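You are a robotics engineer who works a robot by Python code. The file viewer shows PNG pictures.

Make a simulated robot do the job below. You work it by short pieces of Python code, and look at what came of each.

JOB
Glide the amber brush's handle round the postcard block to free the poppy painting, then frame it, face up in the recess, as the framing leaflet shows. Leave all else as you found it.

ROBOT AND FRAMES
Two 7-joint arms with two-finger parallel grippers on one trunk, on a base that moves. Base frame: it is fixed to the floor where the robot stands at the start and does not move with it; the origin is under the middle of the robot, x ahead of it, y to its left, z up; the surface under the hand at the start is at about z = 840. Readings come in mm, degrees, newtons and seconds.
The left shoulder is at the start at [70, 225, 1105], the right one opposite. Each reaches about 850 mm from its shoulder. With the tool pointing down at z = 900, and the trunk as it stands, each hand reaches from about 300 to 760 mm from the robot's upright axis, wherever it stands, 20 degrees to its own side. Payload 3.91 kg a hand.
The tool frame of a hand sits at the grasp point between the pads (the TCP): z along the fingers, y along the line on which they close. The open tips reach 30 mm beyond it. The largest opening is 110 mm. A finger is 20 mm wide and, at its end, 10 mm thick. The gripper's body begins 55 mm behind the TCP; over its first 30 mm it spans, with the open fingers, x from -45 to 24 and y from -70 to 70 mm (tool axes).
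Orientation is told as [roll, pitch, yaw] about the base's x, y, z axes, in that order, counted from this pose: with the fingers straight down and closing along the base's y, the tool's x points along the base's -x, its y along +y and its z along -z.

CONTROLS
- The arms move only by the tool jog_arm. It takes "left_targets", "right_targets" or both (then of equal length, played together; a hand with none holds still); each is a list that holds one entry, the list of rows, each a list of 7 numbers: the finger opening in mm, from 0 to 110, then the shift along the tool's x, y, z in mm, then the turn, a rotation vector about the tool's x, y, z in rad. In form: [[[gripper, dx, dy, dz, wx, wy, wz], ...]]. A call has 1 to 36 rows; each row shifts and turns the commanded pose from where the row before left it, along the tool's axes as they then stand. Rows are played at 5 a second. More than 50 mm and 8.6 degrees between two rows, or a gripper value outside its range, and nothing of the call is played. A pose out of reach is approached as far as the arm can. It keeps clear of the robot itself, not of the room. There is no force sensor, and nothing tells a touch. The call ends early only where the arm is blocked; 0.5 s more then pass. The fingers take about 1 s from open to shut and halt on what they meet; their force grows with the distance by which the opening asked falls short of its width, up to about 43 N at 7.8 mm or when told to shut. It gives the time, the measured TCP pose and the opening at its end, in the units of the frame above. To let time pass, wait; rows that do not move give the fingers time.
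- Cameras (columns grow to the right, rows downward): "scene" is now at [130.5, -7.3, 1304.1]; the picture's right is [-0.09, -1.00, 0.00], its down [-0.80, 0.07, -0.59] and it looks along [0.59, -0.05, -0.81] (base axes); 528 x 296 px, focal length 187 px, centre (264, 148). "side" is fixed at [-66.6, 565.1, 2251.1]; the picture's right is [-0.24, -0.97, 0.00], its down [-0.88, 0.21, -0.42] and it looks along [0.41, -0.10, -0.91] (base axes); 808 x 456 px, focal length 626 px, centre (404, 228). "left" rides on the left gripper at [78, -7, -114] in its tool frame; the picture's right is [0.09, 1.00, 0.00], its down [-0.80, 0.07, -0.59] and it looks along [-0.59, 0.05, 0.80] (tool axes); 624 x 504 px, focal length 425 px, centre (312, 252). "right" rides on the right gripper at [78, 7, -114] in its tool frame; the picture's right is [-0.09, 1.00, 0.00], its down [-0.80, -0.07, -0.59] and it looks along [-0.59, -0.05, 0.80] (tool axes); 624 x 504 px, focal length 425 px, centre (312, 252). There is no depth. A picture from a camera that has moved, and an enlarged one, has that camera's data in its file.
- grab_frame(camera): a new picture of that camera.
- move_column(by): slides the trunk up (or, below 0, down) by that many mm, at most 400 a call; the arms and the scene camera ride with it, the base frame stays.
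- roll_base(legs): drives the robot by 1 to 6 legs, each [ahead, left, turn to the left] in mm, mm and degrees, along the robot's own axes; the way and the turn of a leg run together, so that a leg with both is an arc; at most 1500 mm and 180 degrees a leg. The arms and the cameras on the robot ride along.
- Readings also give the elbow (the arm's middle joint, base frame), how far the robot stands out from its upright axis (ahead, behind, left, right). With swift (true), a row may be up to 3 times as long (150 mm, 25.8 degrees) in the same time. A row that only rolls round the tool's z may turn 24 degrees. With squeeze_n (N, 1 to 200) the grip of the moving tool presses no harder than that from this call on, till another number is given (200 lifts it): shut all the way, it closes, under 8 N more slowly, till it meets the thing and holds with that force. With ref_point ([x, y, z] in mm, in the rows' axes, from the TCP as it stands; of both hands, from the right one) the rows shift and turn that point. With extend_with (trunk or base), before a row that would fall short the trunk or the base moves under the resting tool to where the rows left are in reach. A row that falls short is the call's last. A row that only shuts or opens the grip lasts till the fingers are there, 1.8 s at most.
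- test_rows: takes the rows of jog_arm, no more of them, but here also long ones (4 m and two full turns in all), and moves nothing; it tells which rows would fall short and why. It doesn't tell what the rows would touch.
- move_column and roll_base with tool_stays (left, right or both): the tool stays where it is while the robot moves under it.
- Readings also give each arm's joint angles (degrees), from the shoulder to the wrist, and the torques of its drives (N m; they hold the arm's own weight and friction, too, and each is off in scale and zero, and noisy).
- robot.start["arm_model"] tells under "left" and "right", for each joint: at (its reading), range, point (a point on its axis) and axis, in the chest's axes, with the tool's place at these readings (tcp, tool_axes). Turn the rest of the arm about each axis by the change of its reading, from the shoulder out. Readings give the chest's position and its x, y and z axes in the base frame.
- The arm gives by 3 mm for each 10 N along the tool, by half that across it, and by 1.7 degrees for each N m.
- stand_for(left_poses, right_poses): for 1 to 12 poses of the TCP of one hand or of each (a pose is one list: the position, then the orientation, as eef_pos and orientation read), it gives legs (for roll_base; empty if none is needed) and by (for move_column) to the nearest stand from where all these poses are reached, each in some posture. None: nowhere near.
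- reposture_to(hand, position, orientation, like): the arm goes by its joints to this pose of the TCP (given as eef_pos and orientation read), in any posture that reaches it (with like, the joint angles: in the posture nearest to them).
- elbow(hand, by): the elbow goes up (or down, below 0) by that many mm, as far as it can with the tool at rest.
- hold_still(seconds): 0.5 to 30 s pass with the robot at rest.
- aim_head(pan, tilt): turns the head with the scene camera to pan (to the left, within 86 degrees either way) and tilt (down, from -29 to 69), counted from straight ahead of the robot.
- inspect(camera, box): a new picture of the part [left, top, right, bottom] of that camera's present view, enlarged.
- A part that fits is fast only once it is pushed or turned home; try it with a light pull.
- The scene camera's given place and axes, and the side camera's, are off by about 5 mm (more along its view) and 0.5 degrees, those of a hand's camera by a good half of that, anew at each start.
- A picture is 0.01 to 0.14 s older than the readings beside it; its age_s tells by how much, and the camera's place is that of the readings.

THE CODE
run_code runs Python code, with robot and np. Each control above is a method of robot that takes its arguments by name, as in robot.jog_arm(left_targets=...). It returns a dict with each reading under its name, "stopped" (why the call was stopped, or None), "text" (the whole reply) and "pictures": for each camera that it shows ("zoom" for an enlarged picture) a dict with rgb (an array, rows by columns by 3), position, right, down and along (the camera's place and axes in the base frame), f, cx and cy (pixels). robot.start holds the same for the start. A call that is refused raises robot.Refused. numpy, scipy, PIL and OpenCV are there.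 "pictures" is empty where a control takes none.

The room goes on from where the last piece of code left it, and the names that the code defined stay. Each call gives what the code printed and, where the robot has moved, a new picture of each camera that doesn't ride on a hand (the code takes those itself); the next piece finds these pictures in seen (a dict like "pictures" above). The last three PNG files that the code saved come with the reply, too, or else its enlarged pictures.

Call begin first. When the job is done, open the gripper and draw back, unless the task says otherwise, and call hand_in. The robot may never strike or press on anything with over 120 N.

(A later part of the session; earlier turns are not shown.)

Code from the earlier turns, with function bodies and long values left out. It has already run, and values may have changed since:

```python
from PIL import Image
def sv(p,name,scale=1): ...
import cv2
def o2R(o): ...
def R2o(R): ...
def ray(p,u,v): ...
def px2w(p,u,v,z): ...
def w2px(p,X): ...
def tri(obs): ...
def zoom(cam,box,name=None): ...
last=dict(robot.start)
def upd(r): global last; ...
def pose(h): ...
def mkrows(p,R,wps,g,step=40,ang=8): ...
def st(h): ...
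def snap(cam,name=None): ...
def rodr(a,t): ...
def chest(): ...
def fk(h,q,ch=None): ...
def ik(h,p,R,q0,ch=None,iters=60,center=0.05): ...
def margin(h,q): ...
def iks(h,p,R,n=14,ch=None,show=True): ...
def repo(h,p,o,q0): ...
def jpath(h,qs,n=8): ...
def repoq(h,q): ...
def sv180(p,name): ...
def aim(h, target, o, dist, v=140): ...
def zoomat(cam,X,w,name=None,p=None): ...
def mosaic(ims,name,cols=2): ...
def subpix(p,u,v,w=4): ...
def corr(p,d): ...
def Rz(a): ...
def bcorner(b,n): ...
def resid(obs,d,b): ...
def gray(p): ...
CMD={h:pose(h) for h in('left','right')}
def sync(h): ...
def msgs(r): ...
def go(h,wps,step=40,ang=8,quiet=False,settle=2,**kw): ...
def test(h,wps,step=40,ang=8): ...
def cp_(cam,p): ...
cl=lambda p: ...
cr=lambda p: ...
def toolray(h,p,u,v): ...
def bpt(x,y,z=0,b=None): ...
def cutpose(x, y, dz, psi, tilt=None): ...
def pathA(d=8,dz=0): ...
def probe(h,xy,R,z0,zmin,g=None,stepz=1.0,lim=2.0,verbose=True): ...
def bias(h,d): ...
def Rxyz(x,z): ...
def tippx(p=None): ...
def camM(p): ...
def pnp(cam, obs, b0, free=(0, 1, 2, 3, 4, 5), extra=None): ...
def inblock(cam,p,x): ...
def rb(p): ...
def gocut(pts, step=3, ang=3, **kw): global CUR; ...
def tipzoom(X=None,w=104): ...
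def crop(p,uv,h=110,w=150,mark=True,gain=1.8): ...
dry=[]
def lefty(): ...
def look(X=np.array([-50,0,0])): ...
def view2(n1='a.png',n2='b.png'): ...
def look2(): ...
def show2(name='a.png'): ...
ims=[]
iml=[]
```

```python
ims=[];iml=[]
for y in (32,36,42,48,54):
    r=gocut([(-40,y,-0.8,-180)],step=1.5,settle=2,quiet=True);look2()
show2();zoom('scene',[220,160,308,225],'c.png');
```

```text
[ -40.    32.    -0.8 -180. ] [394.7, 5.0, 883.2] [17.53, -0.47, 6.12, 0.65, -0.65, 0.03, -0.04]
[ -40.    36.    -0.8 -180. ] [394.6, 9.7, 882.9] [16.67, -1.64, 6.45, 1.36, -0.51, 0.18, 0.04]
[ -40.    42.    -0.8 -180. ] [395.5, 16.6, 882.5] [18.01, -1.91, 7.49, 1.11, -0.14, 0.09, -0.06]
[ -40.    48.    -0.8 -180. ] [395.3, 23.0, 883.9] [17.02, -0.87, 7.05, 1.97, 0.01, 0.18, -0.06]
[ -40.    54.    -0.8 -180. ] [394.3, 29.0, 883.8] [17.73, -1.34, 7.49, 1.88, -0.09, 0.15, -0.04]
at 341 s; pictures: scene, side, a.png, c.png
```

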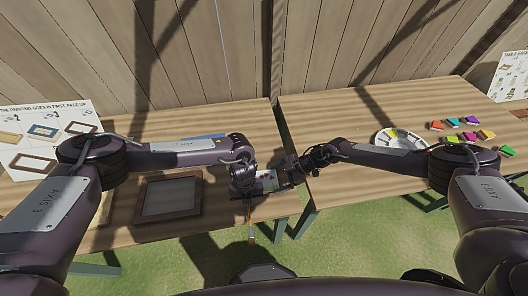

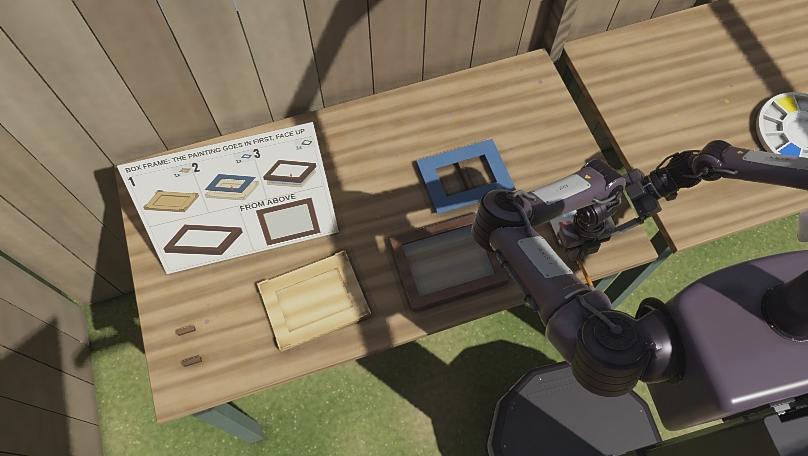

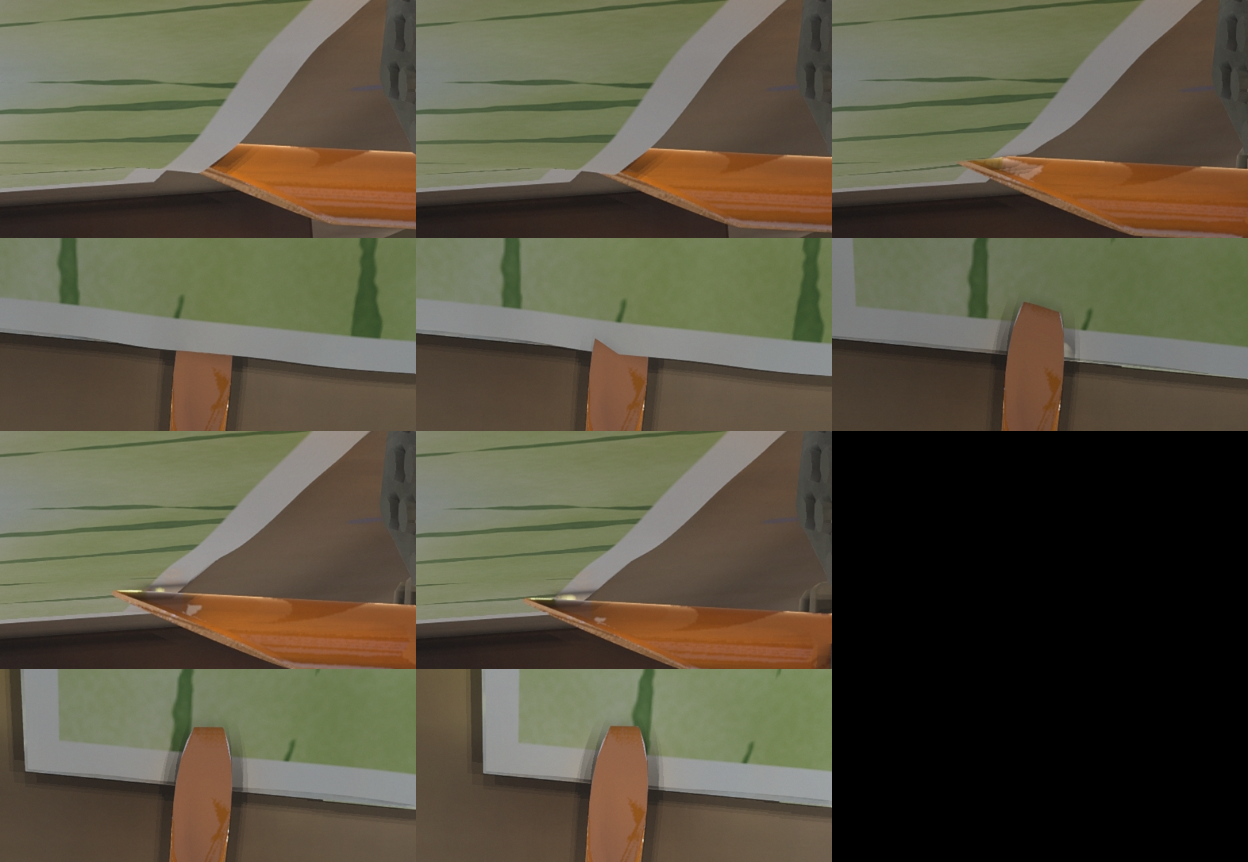

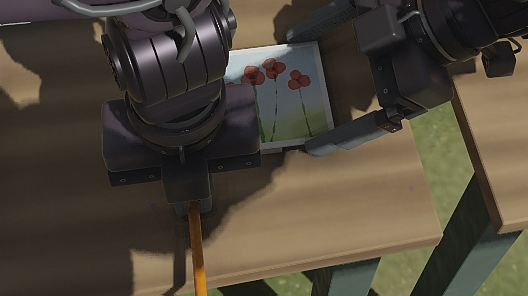

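```python
r=gocut([(-40,54,3,-180),(-54,50,3.5,-180),(-54,1.5,3,-180),(-53,1.5,0.5,-180)],step=4,settle=2,quiet=True)
zr=zoom('right',[345,170,449,254]);Image.fromarray(np.clip(zr['rgb']*1.5,0,255).astype(np.uint8)).save('b.png')
ims=[];iml=[]
for w_ in ((-51.5,1.5,0.5,-180),(-50.5,1.5,0.5,-180)):
    r=gocut([w_],step=0.8,settle=3,quiet=True);look()
mosaic(ims+iml,'a.png',2)
```

```text
(np.float64(-51.5), np.float64(1.5), np.float64(0.5), np.float64(-180.0)) [385.1, -24.6, 885.0]
(np.float64(-50.5), np.float64(1.5), np.float64(0.5), np.float64(-180.0)) [386.3, -24.9, 883.9]
at 347 s; pictures: scene, side, b.png, a.png
```

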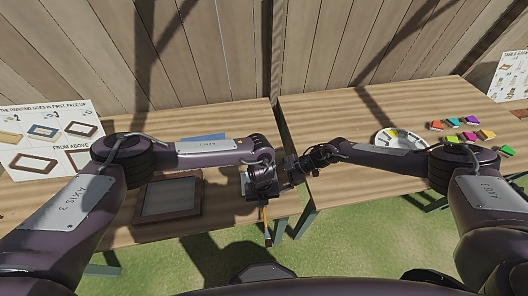

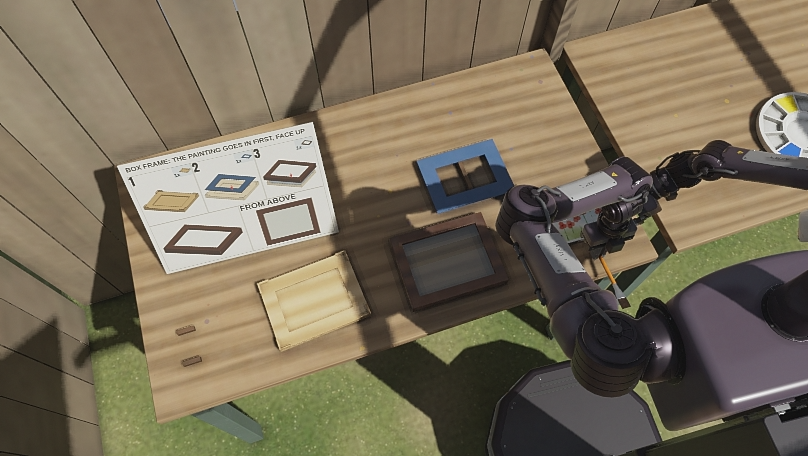

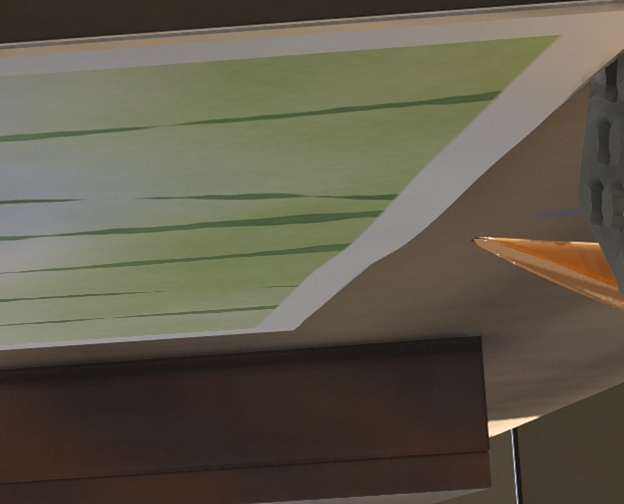

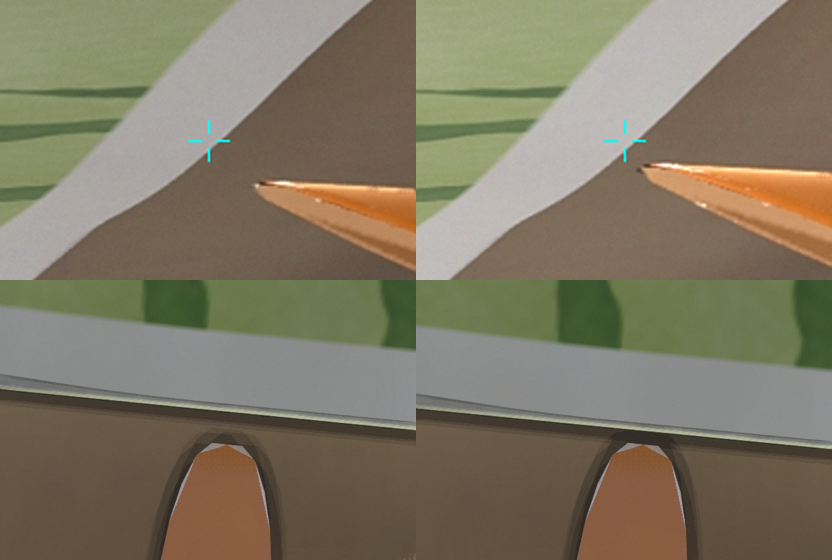

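```python
def edgeprof(p,xe=-49.3,ys=np.arange(-50,75,4.)):
    g=p['rgb'].astype(float);out=[]
    for y in ys:
        zs_=np.arange(-0.5,8,0.04);uv=np.array([w2px(p,[xe,y,z]) for z in zs_])-0.5
        if uv.min()<1 or uv[:,0].max()>622 or uv[:,1].max()>502: continue
        b=cv2.remap(g[...,2].astype(np.float32),uv[:,0].astype(np.float32)[None],uv[:,1].astype(np.float32)[None],cv2.INTER_LINEAR)[0]
        d=b[:-6]-b[6:];out.append((y,round(float(zs_[np.argmax(d)+3]),2)))
    return out
zr=rb(zoom('right',[355,165,459,249]))
print('now',edgeprof(zr))
print('first',edgeprof(dry[0][1]))
print('first',edgeprof(dry[1][1]))
```

```text
now [(np.float64(-50.0), 0.38), (np.float64(-46.0), 0.42), (np.float64(-42.0), 0.5), (np.float64(-38.0), 0.54), (np.float64(-34.0), 0.54), (np.float64(-30.0), 0.54), (np.float64(-26.0), 0.58), (np.float64(-22.0), 0.66), (np.float64(-18.0), 0.74), (np.float64(-14.0), 3.34), (np.float64(-10.0), 0.9), (np.float64(-6.0), 0.98), (np.float64(-2.0), 0.98), (np.float64(2.0), 1.02), (np.float64(6.0), 0.9), (np.float64(10.0), 0.82), (np.float64(14.0), 0.62), (np.float64(18.0), 0.42), (np.float64(22.0), 0.22), (np.float64(26.0), 0.18), (np.float64(30.0), 0.14), (np.float64(34.0), 0.14), (np.float64(38.0), 0.14), (np.float64(42.0), 0.14), (np.float64(46.0), 0.1), (np.float64(50.0), 0.1), (np.float64(54.0), 0.1), (np.float64(58.0), 0.06), (np.float64(62.0), 0.06), (np.float64(66.0), 0.02), (np.float64(70.0), 0.06), (np.float64(74.0), 0.14)]
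first [(np.float64(-50.0), 0.42), (np.float64(-46.0), 0.46), (np.float64(-42.0), 0.54), (np.float64(-38.0), 0.54), (np.float64(-34.0), 0.58), (np.float64(-30.0), 0.58), (np.float64(-26.0), 0.66), (np.float64(-22.0), 0.82), (np.float64(-18.0), 0.94), (np.float64(-14.0), 1.1), (np.float64(-10.0), 1.3), (np.float64(-6.0), 1.38), (np.float64(-2.0), 1.46), (np.float64(2.0), 1.5), (np.float64(6.0), 1.42), (np.float64(10.0), 1.26), (np.float64(14.0), 5.74), (np.float64(18.0), 5.18), (np.float64(22.0), 0.78), (np.float64(26.0), 0.62), (np.float64(30.0), 3.62), (np.float64(34.0), 3.02), (np.float64(38.0), 3.42), (np.float64(42.0), 0.46), (np.float64(46.0), 0.46), (np.float64(50.0), 0.46), (np.float64(54.0), 0.5), (np.float64(58.0), 0.46), (np.float64(62.0), 0.46), (np.float64(66.0), 0.42), (np.float64(70.0), 0.5), (np.float64(74.0), 0.58)]
first [(np.float64(-38.0), 0.54), (np.float64(-34.0), 0.58), (np.float64(-30.0), 0.58), (np.float64(-26.0), 0.66), (np.float64(-22.0), 0.82), (np.float64(-18.0), 0.94), (np.float64(-14.0), 1.1), (np.float64(-10.0), 1.22), (np.float64(-6.0), 1.38), (np.float64(-2.0), 1.42), (np.float64(2.0), 1.42), (np.float64(6.0), 1.38), (np.float64(10.0), 1.26), (np.float64(14.0), 1.1), (np.float64(18.0), 0.9), (np.float64(22.0), 0.74), (np.float64(26.0), 0.62), (np.float64(30.0), 0.54), (np.float64(34.0), 0.46), (np.float64(38.0), 0.46), (np.float64(42.0), 0.42), (np.float64(46.0), 0.42), (np.float64(50.0), 0.42), (np.float64(54.0), 0.42), (np.float64(58.0), 0.42), (np.float64(62.0), 0.38), (np.float64(66.0), 0.42), (np.float64(70.0), 0.5), (np.float64(74.0), 0.46)]
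at 347 s; pictures: 522_zoom.png
```

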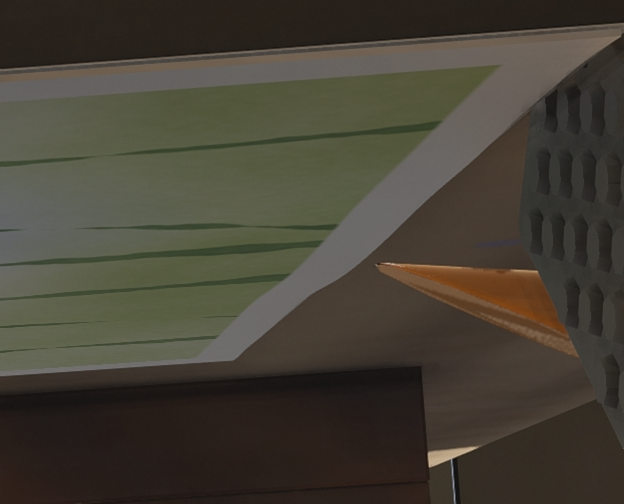

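```python
r=gocut([(-56,20,6,-180)],step=4,settle=3,quiet=True)
pl=snap('left');ims=[]
for u0 in (150,254,358):
    z=zoom('left',[u0,0,u0+104,84]);ims.append(np.clip(z['rgb'][:300]*1.6,0,255).astype(np.uint8))
mosaic(ims,'a.png',1)
r=go('left',[(CMD['left'][0]+[-10,110,50],CMD['left'][1])],step=15,settle=2)
z=zoom('scene',[232,165,290,205],'b.png')
```

```text
left t 351.2 pos [370.7, 105.3, 940.9] ori [0.0, -7.2, -177.3] open 7.1 q [80.5, 31.9, -107.0, 105.9, -72.5, -7.0, -14.1] stopped None
   err [ 1.57  2.07 -0.02] [-0.01  0.2   0.2 ] OK
at 351 s; pictures: scene, side, a.png, b.png
```

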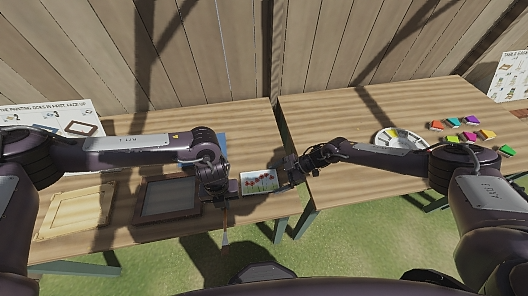

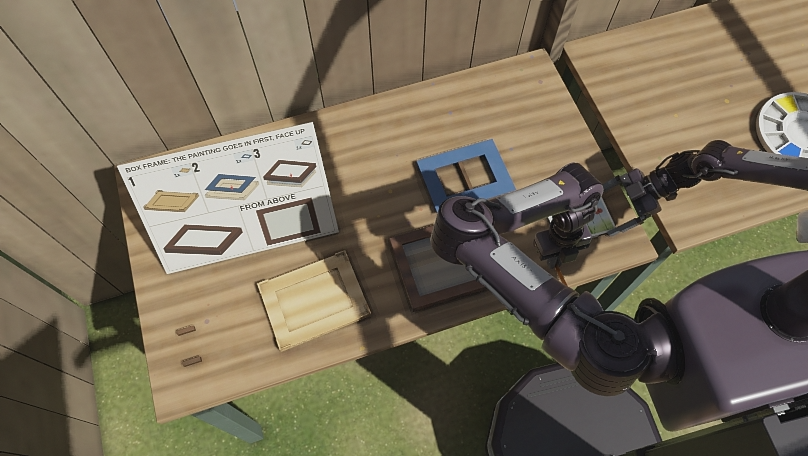

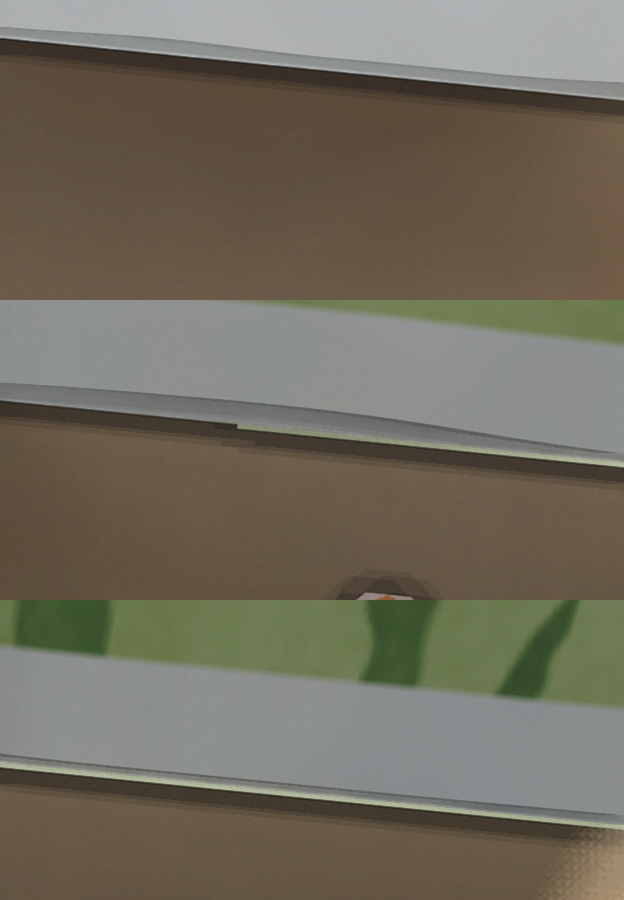

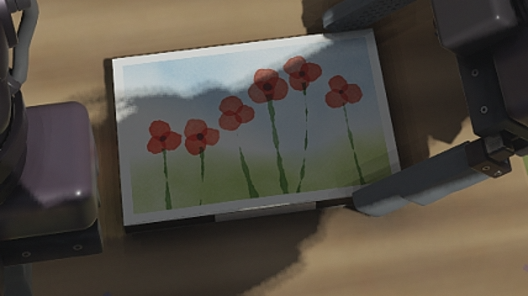

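```python
CUR=(-56,20,6,-180)
r=go('left',[(cutpose(*CUR)[0]+[0,0,25],CMD['left'][1]),cutpose(*CUR)],step=15,settle=1,quiet=True)
r=gocut([(-54,-1,3,-180),(-53,-1,0.2,-180)],step=4,settle=2,quiet=True)
ims=[];iml=[]
for w_ in ((-51.5,-1,0.1,-180),(-50.5,-1,0.1,-180)):
    r=gocut([w_],step=0.8,settle=3,quiet=True);look((-49.8,-2.5,0))
mosaic(ims+iml,'a.png',2)
```

```text
(np.float64(-51.5), np.float64(-1.0), np.float64(0.1), np.float64(-180.0)) [385.2, -27.4, 885.3]
(np.float64(-50.5), np.float64(-1.0), np.float64(0.1), np.float64(-180.0)) [387.5, -27.7, 883.0]
at 358 s; pictures: scene, side, a.png
```

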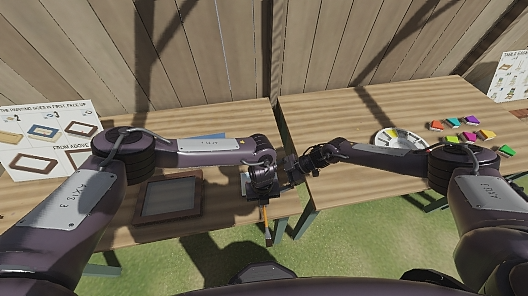

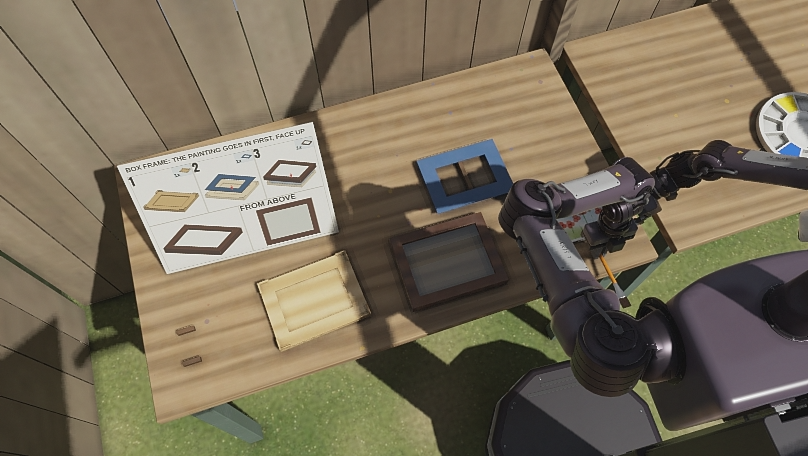

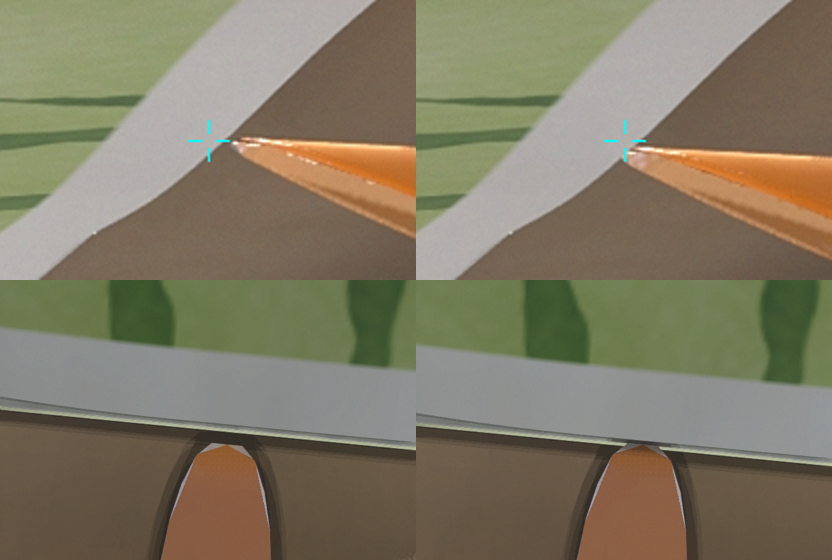

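```python
ims=[];iml=[]
for w_ in ((-49.5,-1,-0.3,-180),(-47.5,-1,-0.4,-180),(-45,-1,-0.6,-180)):
    r=gocut([w_],step=0.8,settle=3,quiet=True);look((-49.8,-2.5,0))
mosaic(ims+iml,'a.png',3)
```

```text
(np.float64(-49.5), np.float64(-1.0), np.float64(-0.3), np.float64(-180.0)) [387.5, -26.4, 883.8]
(np.float64(-47.5), np.float64(-1.0), np.float64(-0.4), np.float64(-180.0)) [389.2, -27.2, 883.7]
(np.float64(-45.0), np.float64(-1.0), np.float64(-0.6), np.float64(-180.0)) [392.0, -26.5, 883.1]
at 362 s; pictures: scene, side, a.png
```

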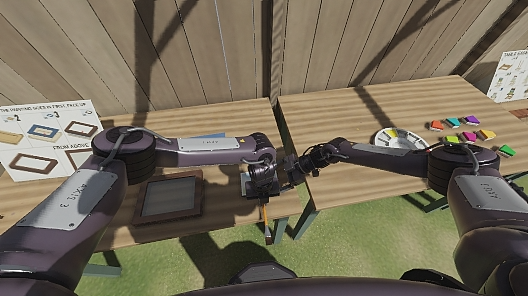

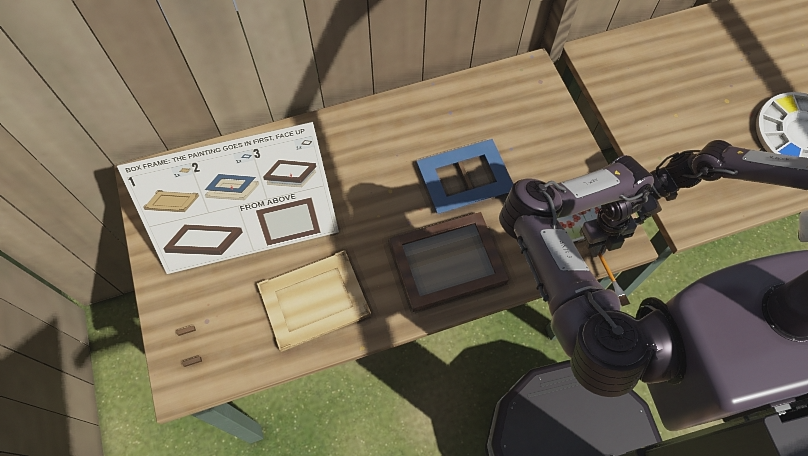

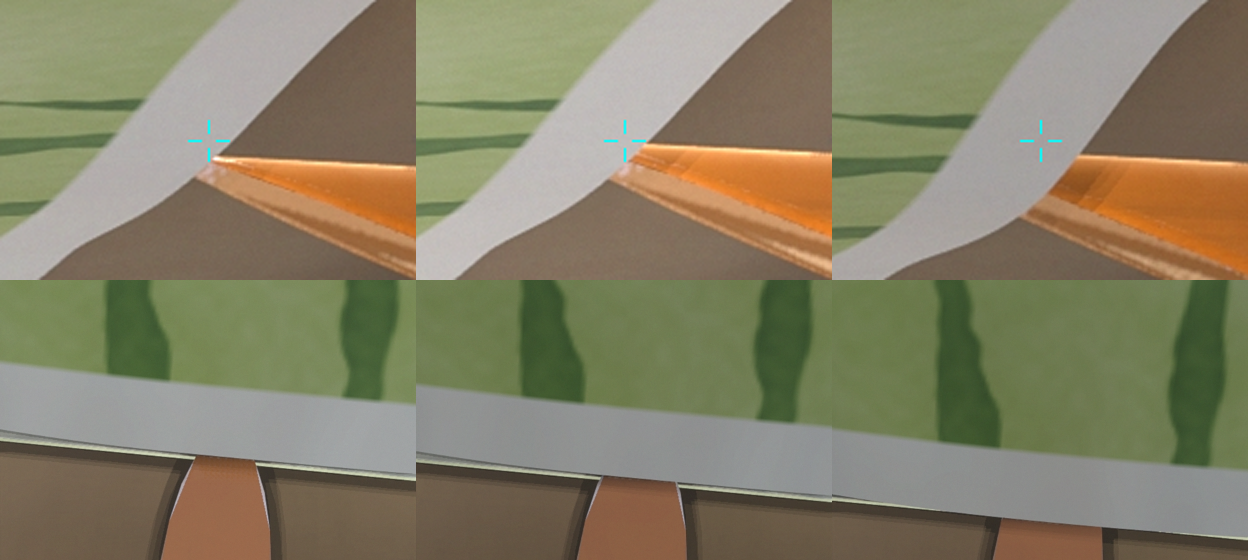

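```python
def look3(box=[300,165,456,291]):
    p=zoom('right',box);ims.append(cv2.resize(np.clip(p['rgb'][40:400]*1.5,0,255).astype(np.uint8)[::-1,::-1],(416,240),interpolation=cv2.INTER_AREA))
    zl=zoom('left',[160,0,472,252]);iml.append(cv2.resize(np.clip(zl['rgb'][0:330]*1.5,0,255).astype(np.uint8),(416,220),interpolation=cv2.INTER_AREA));print(np.array(CUR),last['left_eef_pos'],last['left_joint torques'])
ims=[];iml=[]
r=gocut([(-39,4,-0.8,-175)],step=1.5,settle=2,quiet=True);look3()
r=gocut([(-35,12,-0.8,-162)],step=1.5,settle=2,quiet=True);look3()
for y in (22,30,36,42):
    r=gocut([(-35,y,-0.8,-162)],step=1.5,settle=2,quiet=True);look3()
show2()
```

```text
[ -39.     4.    -0.8 -175. ] [397.4, -25.3, 883.1] [17.23, -0.68, 6.53, 0.91, -0.17, -0.04, -0.02]
[ -35.    12.    -0.8 -162. ] [404.3, -26.0, 882.6] [17.7, -1.26, 6.07, 1.2, -0.48, -0.1, 0.05]
[ -35.    22.    -0.8 -162. ] [403.0, -16.9, 883.4] [18.13, -2.15, 7.54, 1.11, -0.12, 0.06, -0.04]
[ -35.    30.    -0.8 -162. ] [402.0, -8.7, 883.9] [18.05, -2.05, 7.77, 1.51, -0.08, 0.12, -0.06]
[ -35.    36.    -0.8 -162. ] [402.0, -1.6, 883.3] [18.58, -1.4, 7.91, 1.29, -0.13, 0.2, -0.09]
[ -35.    42.    -0.8 -162. ] [401.2, 3.7, 883.6] [17.65, -2.32, 7.52, 1.46, -0.07, 0.21, -0.04]
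at 371 s; pictures: scene, side, a.png
```

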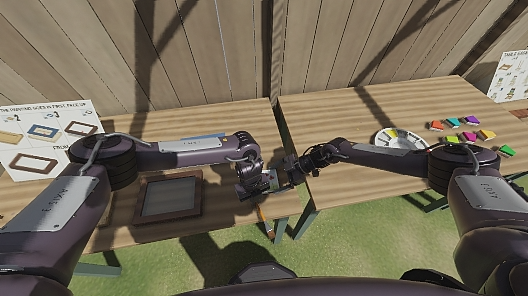

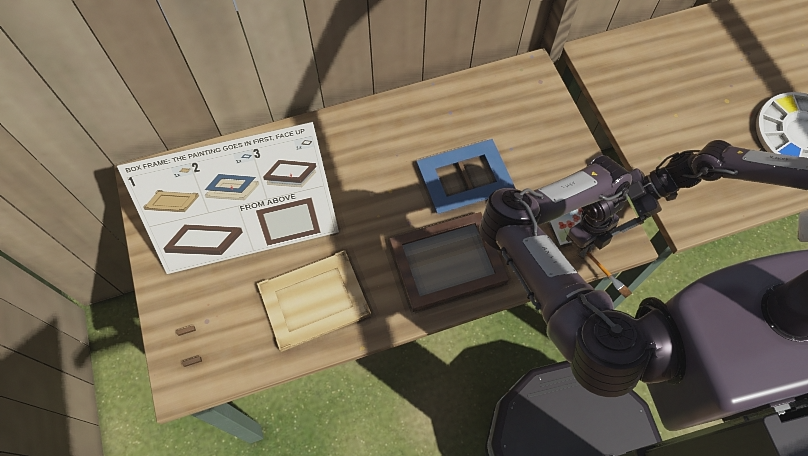

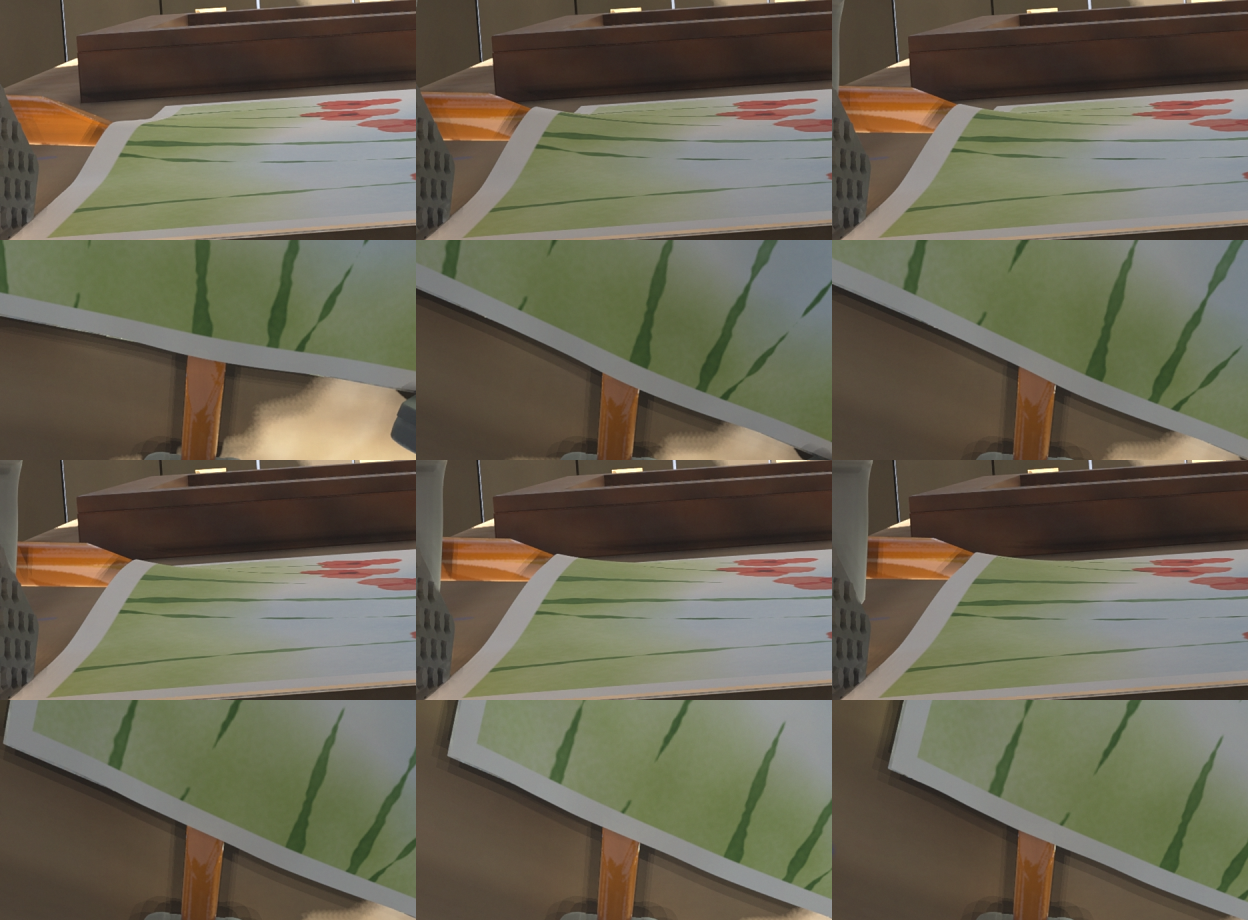

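```python
ims=[];iml=[]
for w_ in ((-35,50,-0.8,-162),(-35,58,-0.8,-166),(-36,61,-0.8,-195),(-36,61,-0.8,-225),(-32,60,-1.0,-250),(-22,60,-1.1,-252)):
    r=gocut([w_],step=1.5,ang=2.5,settle=2,quiet=True);look3([270,160,450,305])
    if not r['ok']: break
show2()
```

```text
[ -35.    50.    -0.8 -162. ] [403.6, 12.3, 883.5] [18.44, -1.98, 7.79, 1.47, -0.04, 0.08, -0.09]
[ -35.    58.    -0.8 -166. ] [400.8, 22.8, 884.0] [18.52, -0.87, 7.71, 1.55, -0.16, 0.04, -0.04]
[ -36.    61.    -0.8 -195. ] [397.9, 48.1, 883.7] [18.71, -1.28, 7.89, 0.46, -0.06, 0.01, -0.03]
[ -36.    61.    -0.8 -225. ] [409.3, 69.4, 884.9] [19.04, -0.28, 7.05, -0.17, -0.24, 0.0, -0.07]
[ -32.   60.   -1. -250.] [430.5, 80.3, 884.7] [18.51, -0.58, 6.67, -0.07, -0.3, 0.05, 0.0]
[ -22.    60.    -1.1 -252. ] [441.2, 80.8, 884.1] [19.21, -0.93, 7.06, -0.5, -0.32, 0.11, -0.09]
at 385 s; pictures: scene, side, a.png
```

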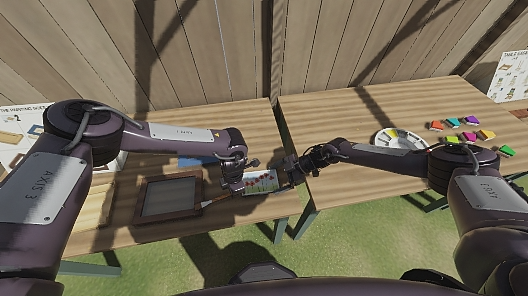

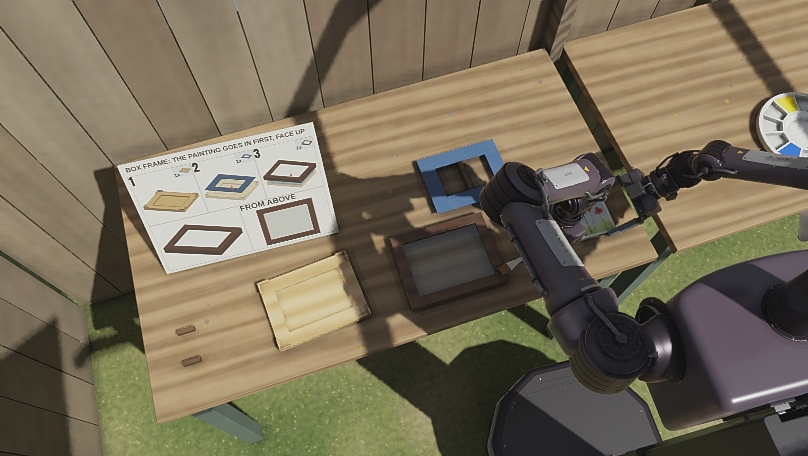

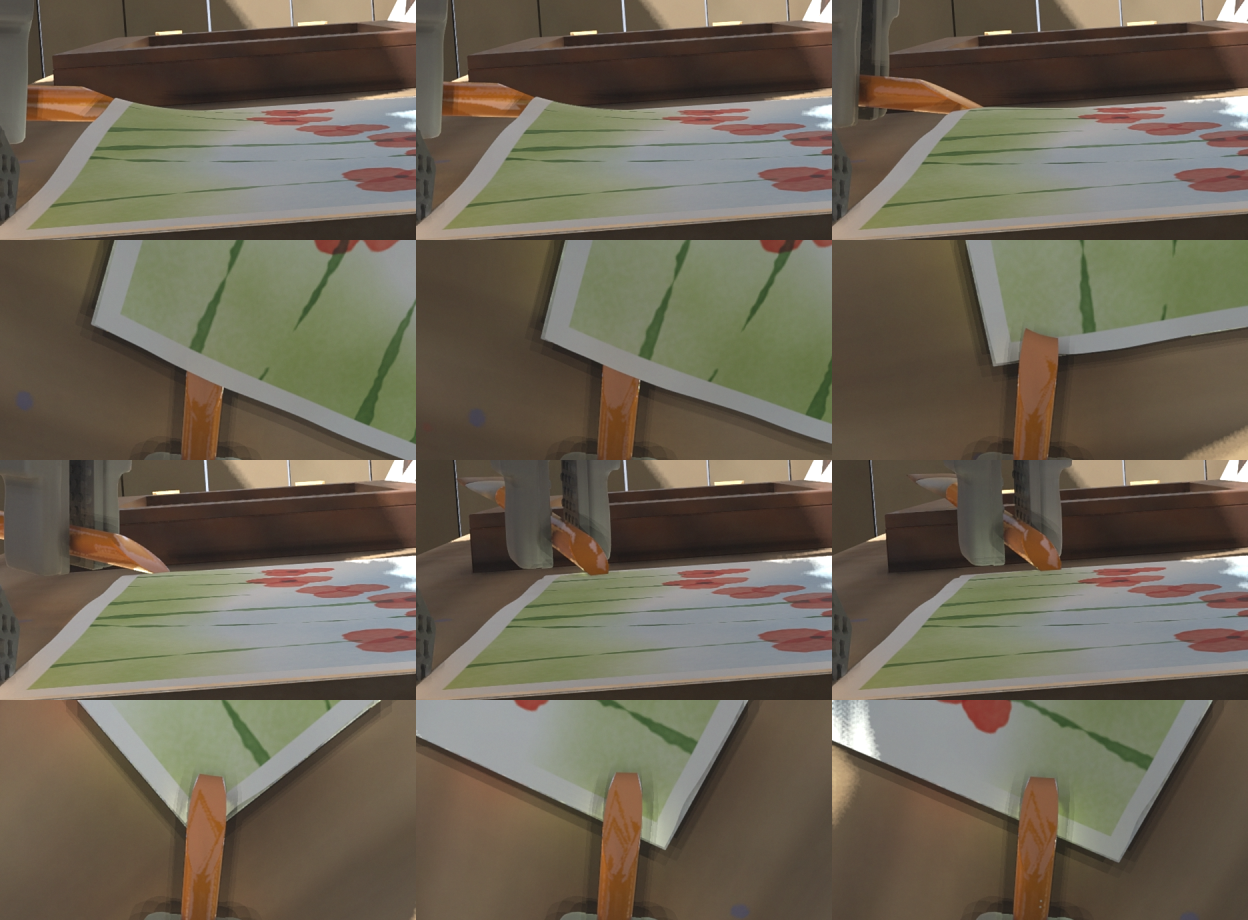

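```python
r=gocut([(-22,60,5,-252),(-42,67,7,-225)],step=3,ang=4,settle=2,quiet=True)
z=zoom('left',[240,0,396,126]);Image.fromarray(np.clip(z['rgb']*1.6,0,255).astype(np.uint8)).save('a.png')
r=gocut([(-58,45,9,-180)],step=4,ang=5,settle=2,quiet=True)
zr=rb(zoom('right',[355,165,459,249]));Image.fromarray(np.clip(zr['rgb']*1.6,0,255).astype(np.uint8)).save('b.png')
print([(int(a),b) for a,b in edgeprof(zr)])
z=zoom('left',[190,0,502,252]);Image.fromarray(np.clip(z['rgb'][:200]*1.6,0,255).astype(np.uint8)).save('c.png')
```

```text
[(-50, 0.38), (-46, 0.46), (-42, 0.54), (-38, 0.54), (-34, 0.54), (-30, 0.54), (-26, 0.58), (-22, 0.66), (-18, 0.78), (-14, 0.9), (-10, 0.98), (-6, 1.06), (-2, 1.14), (2, 1.1), (6, 1.06), (10, 0.94), (14, 0.78), (18, 0.58), (22, 0.5), (26, 0.42), (30, 0.46), (34, 0.42), (38, 0.46), (42, 0.42), (46, 0.5), (50, 0.5), (54, 0.5), (58, 0.54), (62, 0.46), (66, 0.42), (70, 0.46), (74, 0.46)]
at 390 s; pictures: scene, side, a.png, b.png, c.png
```

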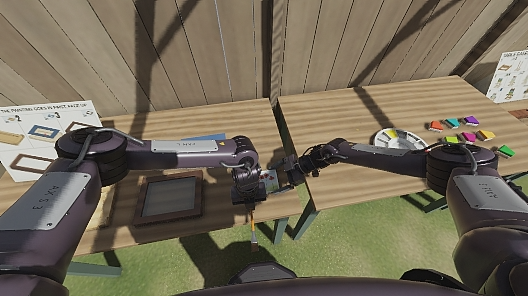

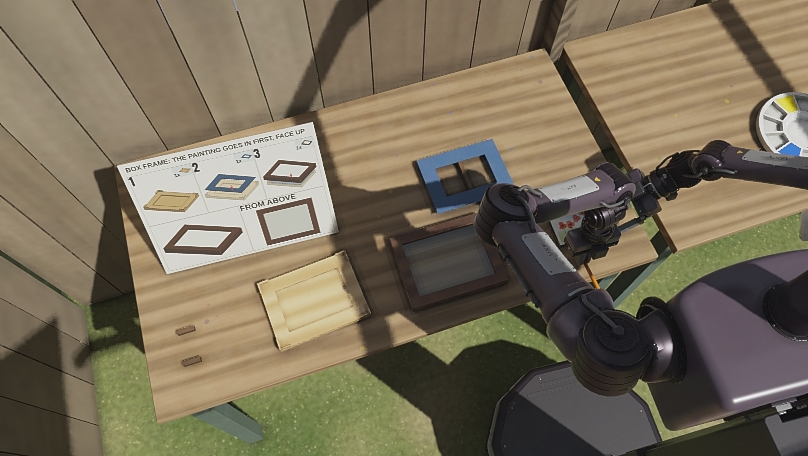

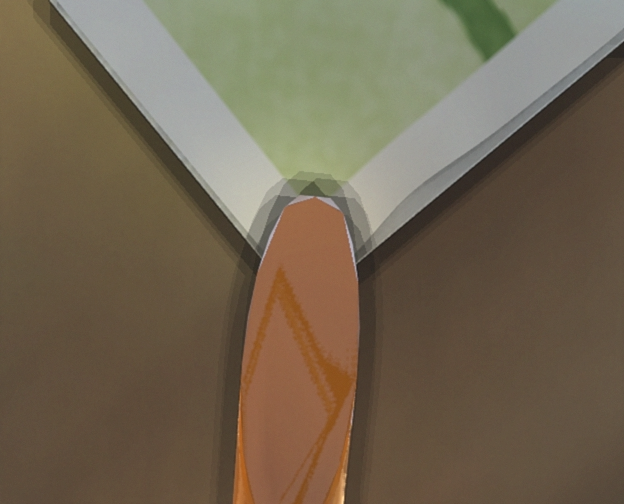

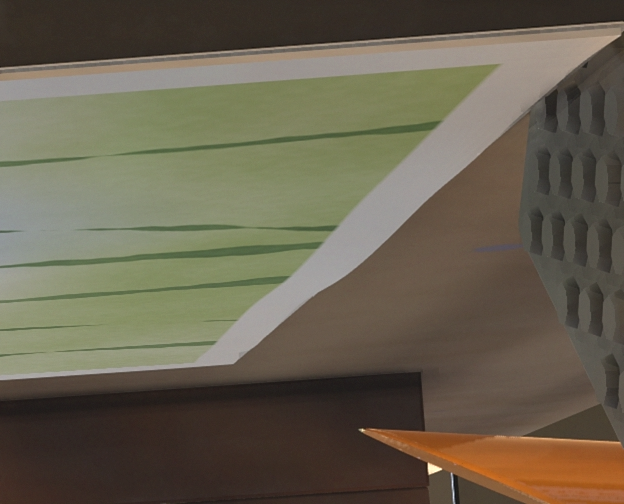

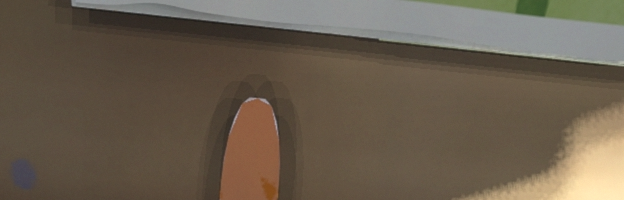

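```python
r=gocut([(-55,-1,4,-180),(-53,-1,0.2,-180)],step=4,settle=2,quiet=True)
ims=[];iml=[]
for w_ in ((-51.5,-1,0.1,-180),(-50.5,-1,0.1,-180)):
    r=gocut([w_],step=0.8,settle=3,quiet=True);look((-50,-2.5,0))
mosaic(ims+iml,'a.png',2)
```

```text
(np.float64(-51.5), np.float64(-1.0), np.float64(0.1), np.float64(-180.0)) [384.6, -26.0, 884.2]
(np.float64(-50.5), np.float64(-1.0), np.float64(0.1), np.float64(-180.0)) [386.6, -25.3, 884.4]
at 396 s; pictures: scene, side, a.png
```

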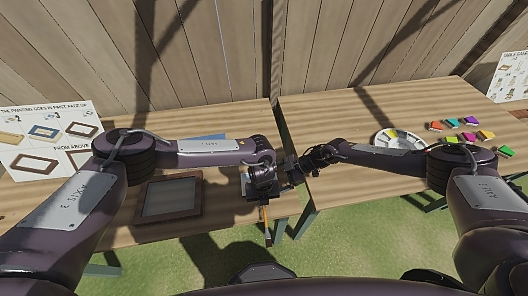

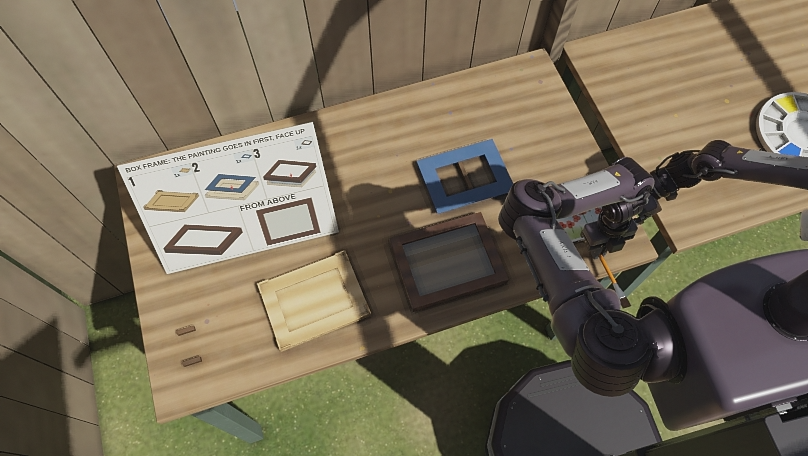

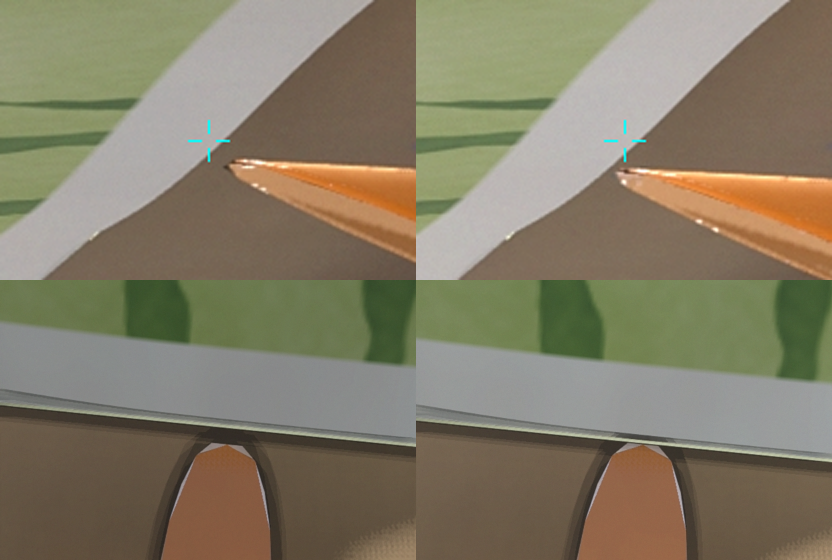

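```python
ims=[];iml=[]
for w_ in ((-50.5,-1,-0.6,-180),(-49.6,-1,-0.7,-180)):
    r=gocut([w_],step=0.8,settle=3,quiet=True);look((-50,-2.5,0))
mosaic(ims+iml,'a.png',2)
```

```text
(np.float64(-50.5), np.float64(-1.0), np.float64(-0.6), np.float64(-180.0)) [386.3, -24.1, 884.3]
(np.float64(-49.6), np.float64(-1.0), np.float64(-0.7), np.float64(-180.0)) [387.6, -24.8, 883.3]
at 398 s; pictures: scene, side, a.png
```

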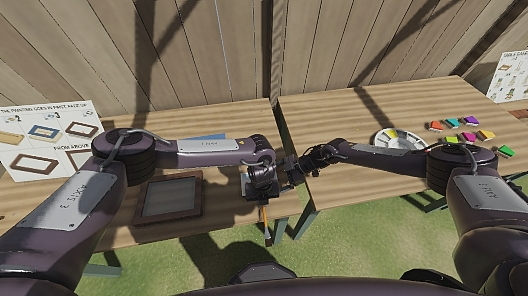

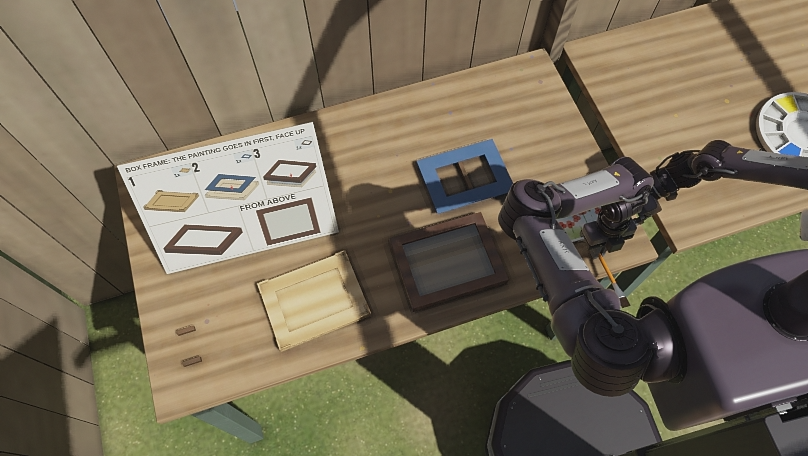

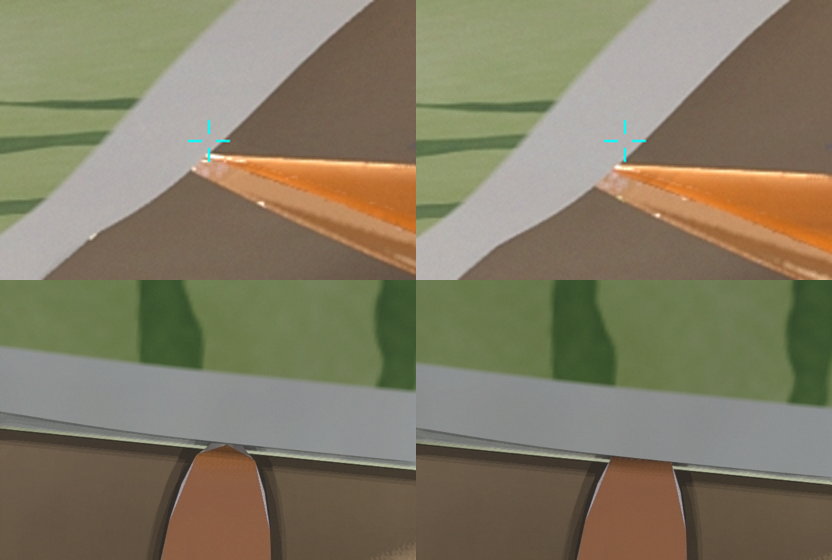

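```python
ims=[];iml=[]
r=gocut([(-46,-1,-1.0,-180),(-38,6,-1.0,-176),(-35,20,-1.0,-172)],step=1.5,settle=2,quiet=True);look3([270,160,450,305])
for w_ in ((-33,40,-1.0,-172),(-30,47,-1.0,-174),(-30,52,-1.0,-175),(-30,56,-1.0,-176),(-30,59,-1.0,-177)):
    r=gocut([w_],step=1.5,ang=2.5,settle=2,quiet=True);look3([270,160,450,305])
    if not r['ok']: break
show2()
```

```text
[ -35.   20.   -1. -172.] [400.3, -9.6, 884.3] [18.49, -2.04, 7.4, 1.33, -0.07, 0.2, -0.08]
[ -33.   40.   -1. -172.] [402.5, 9.7, 883.3] [16.93, -0.92, 6.7, 1.86, -0.17, 0.25, -0.01]
[ -30.   47.   -1. -174.] [403.5, 19.2, 884.6] [17.18, -0.86, 6.62, 0.46, -0.41, -0.03, 0.06]
[ -30.   52.   -1. -175.] [404.6, 23.4, 883.4] [16.69, -0.99, 6.16, 0.9, -0.64, 0.13, 0.03]
[ -30.   56.   -1. -176.] [404.2, 30.6, 882.7] [17.21, -0.67, 6.07, 0.6, -0.46, -0.02, 0.05]
[ -30.   59.   -1. -177.] [403.1, 32.6, 883.0] [17.11, -1.14, 6.55, 0.8, -0.42, 0.18, 0.01]
at 411 s; pictures: scene, side, a.png
```

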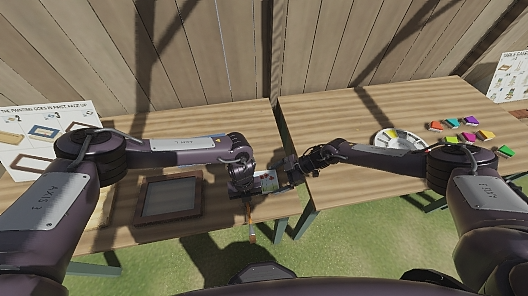

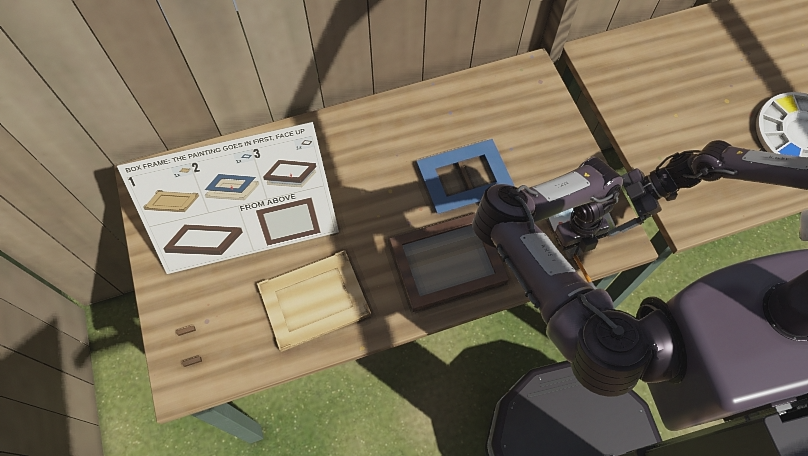

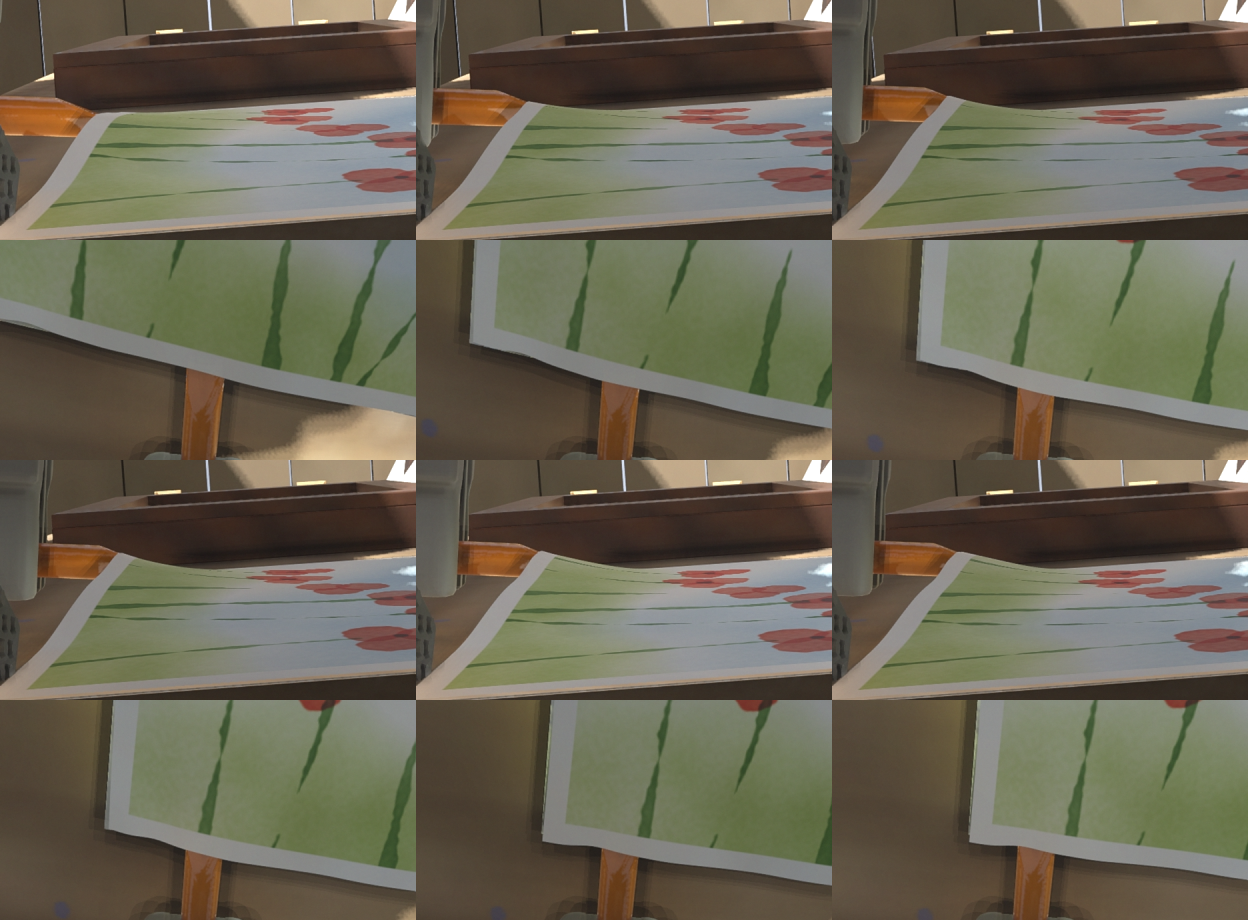

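```python
def gz(cam,box,name,gain=1.5,flip=False):
    z=zoom(cam,box);im=np.clip(z['rgb']*gain,0,255).astype(np.uint8)
    if flip: im=im[::-1,::-1]
    if name: Image.fromarray(im).save(name)
    return im
gz('left',[245,50,349,134],'a.png');gz('right',[330,190,434,274],'b.png',flip=True);gz('side',[530,190,665,266],'c.png');
```

```text
at 411 s; pictures: a.png, b.png, c.png
```

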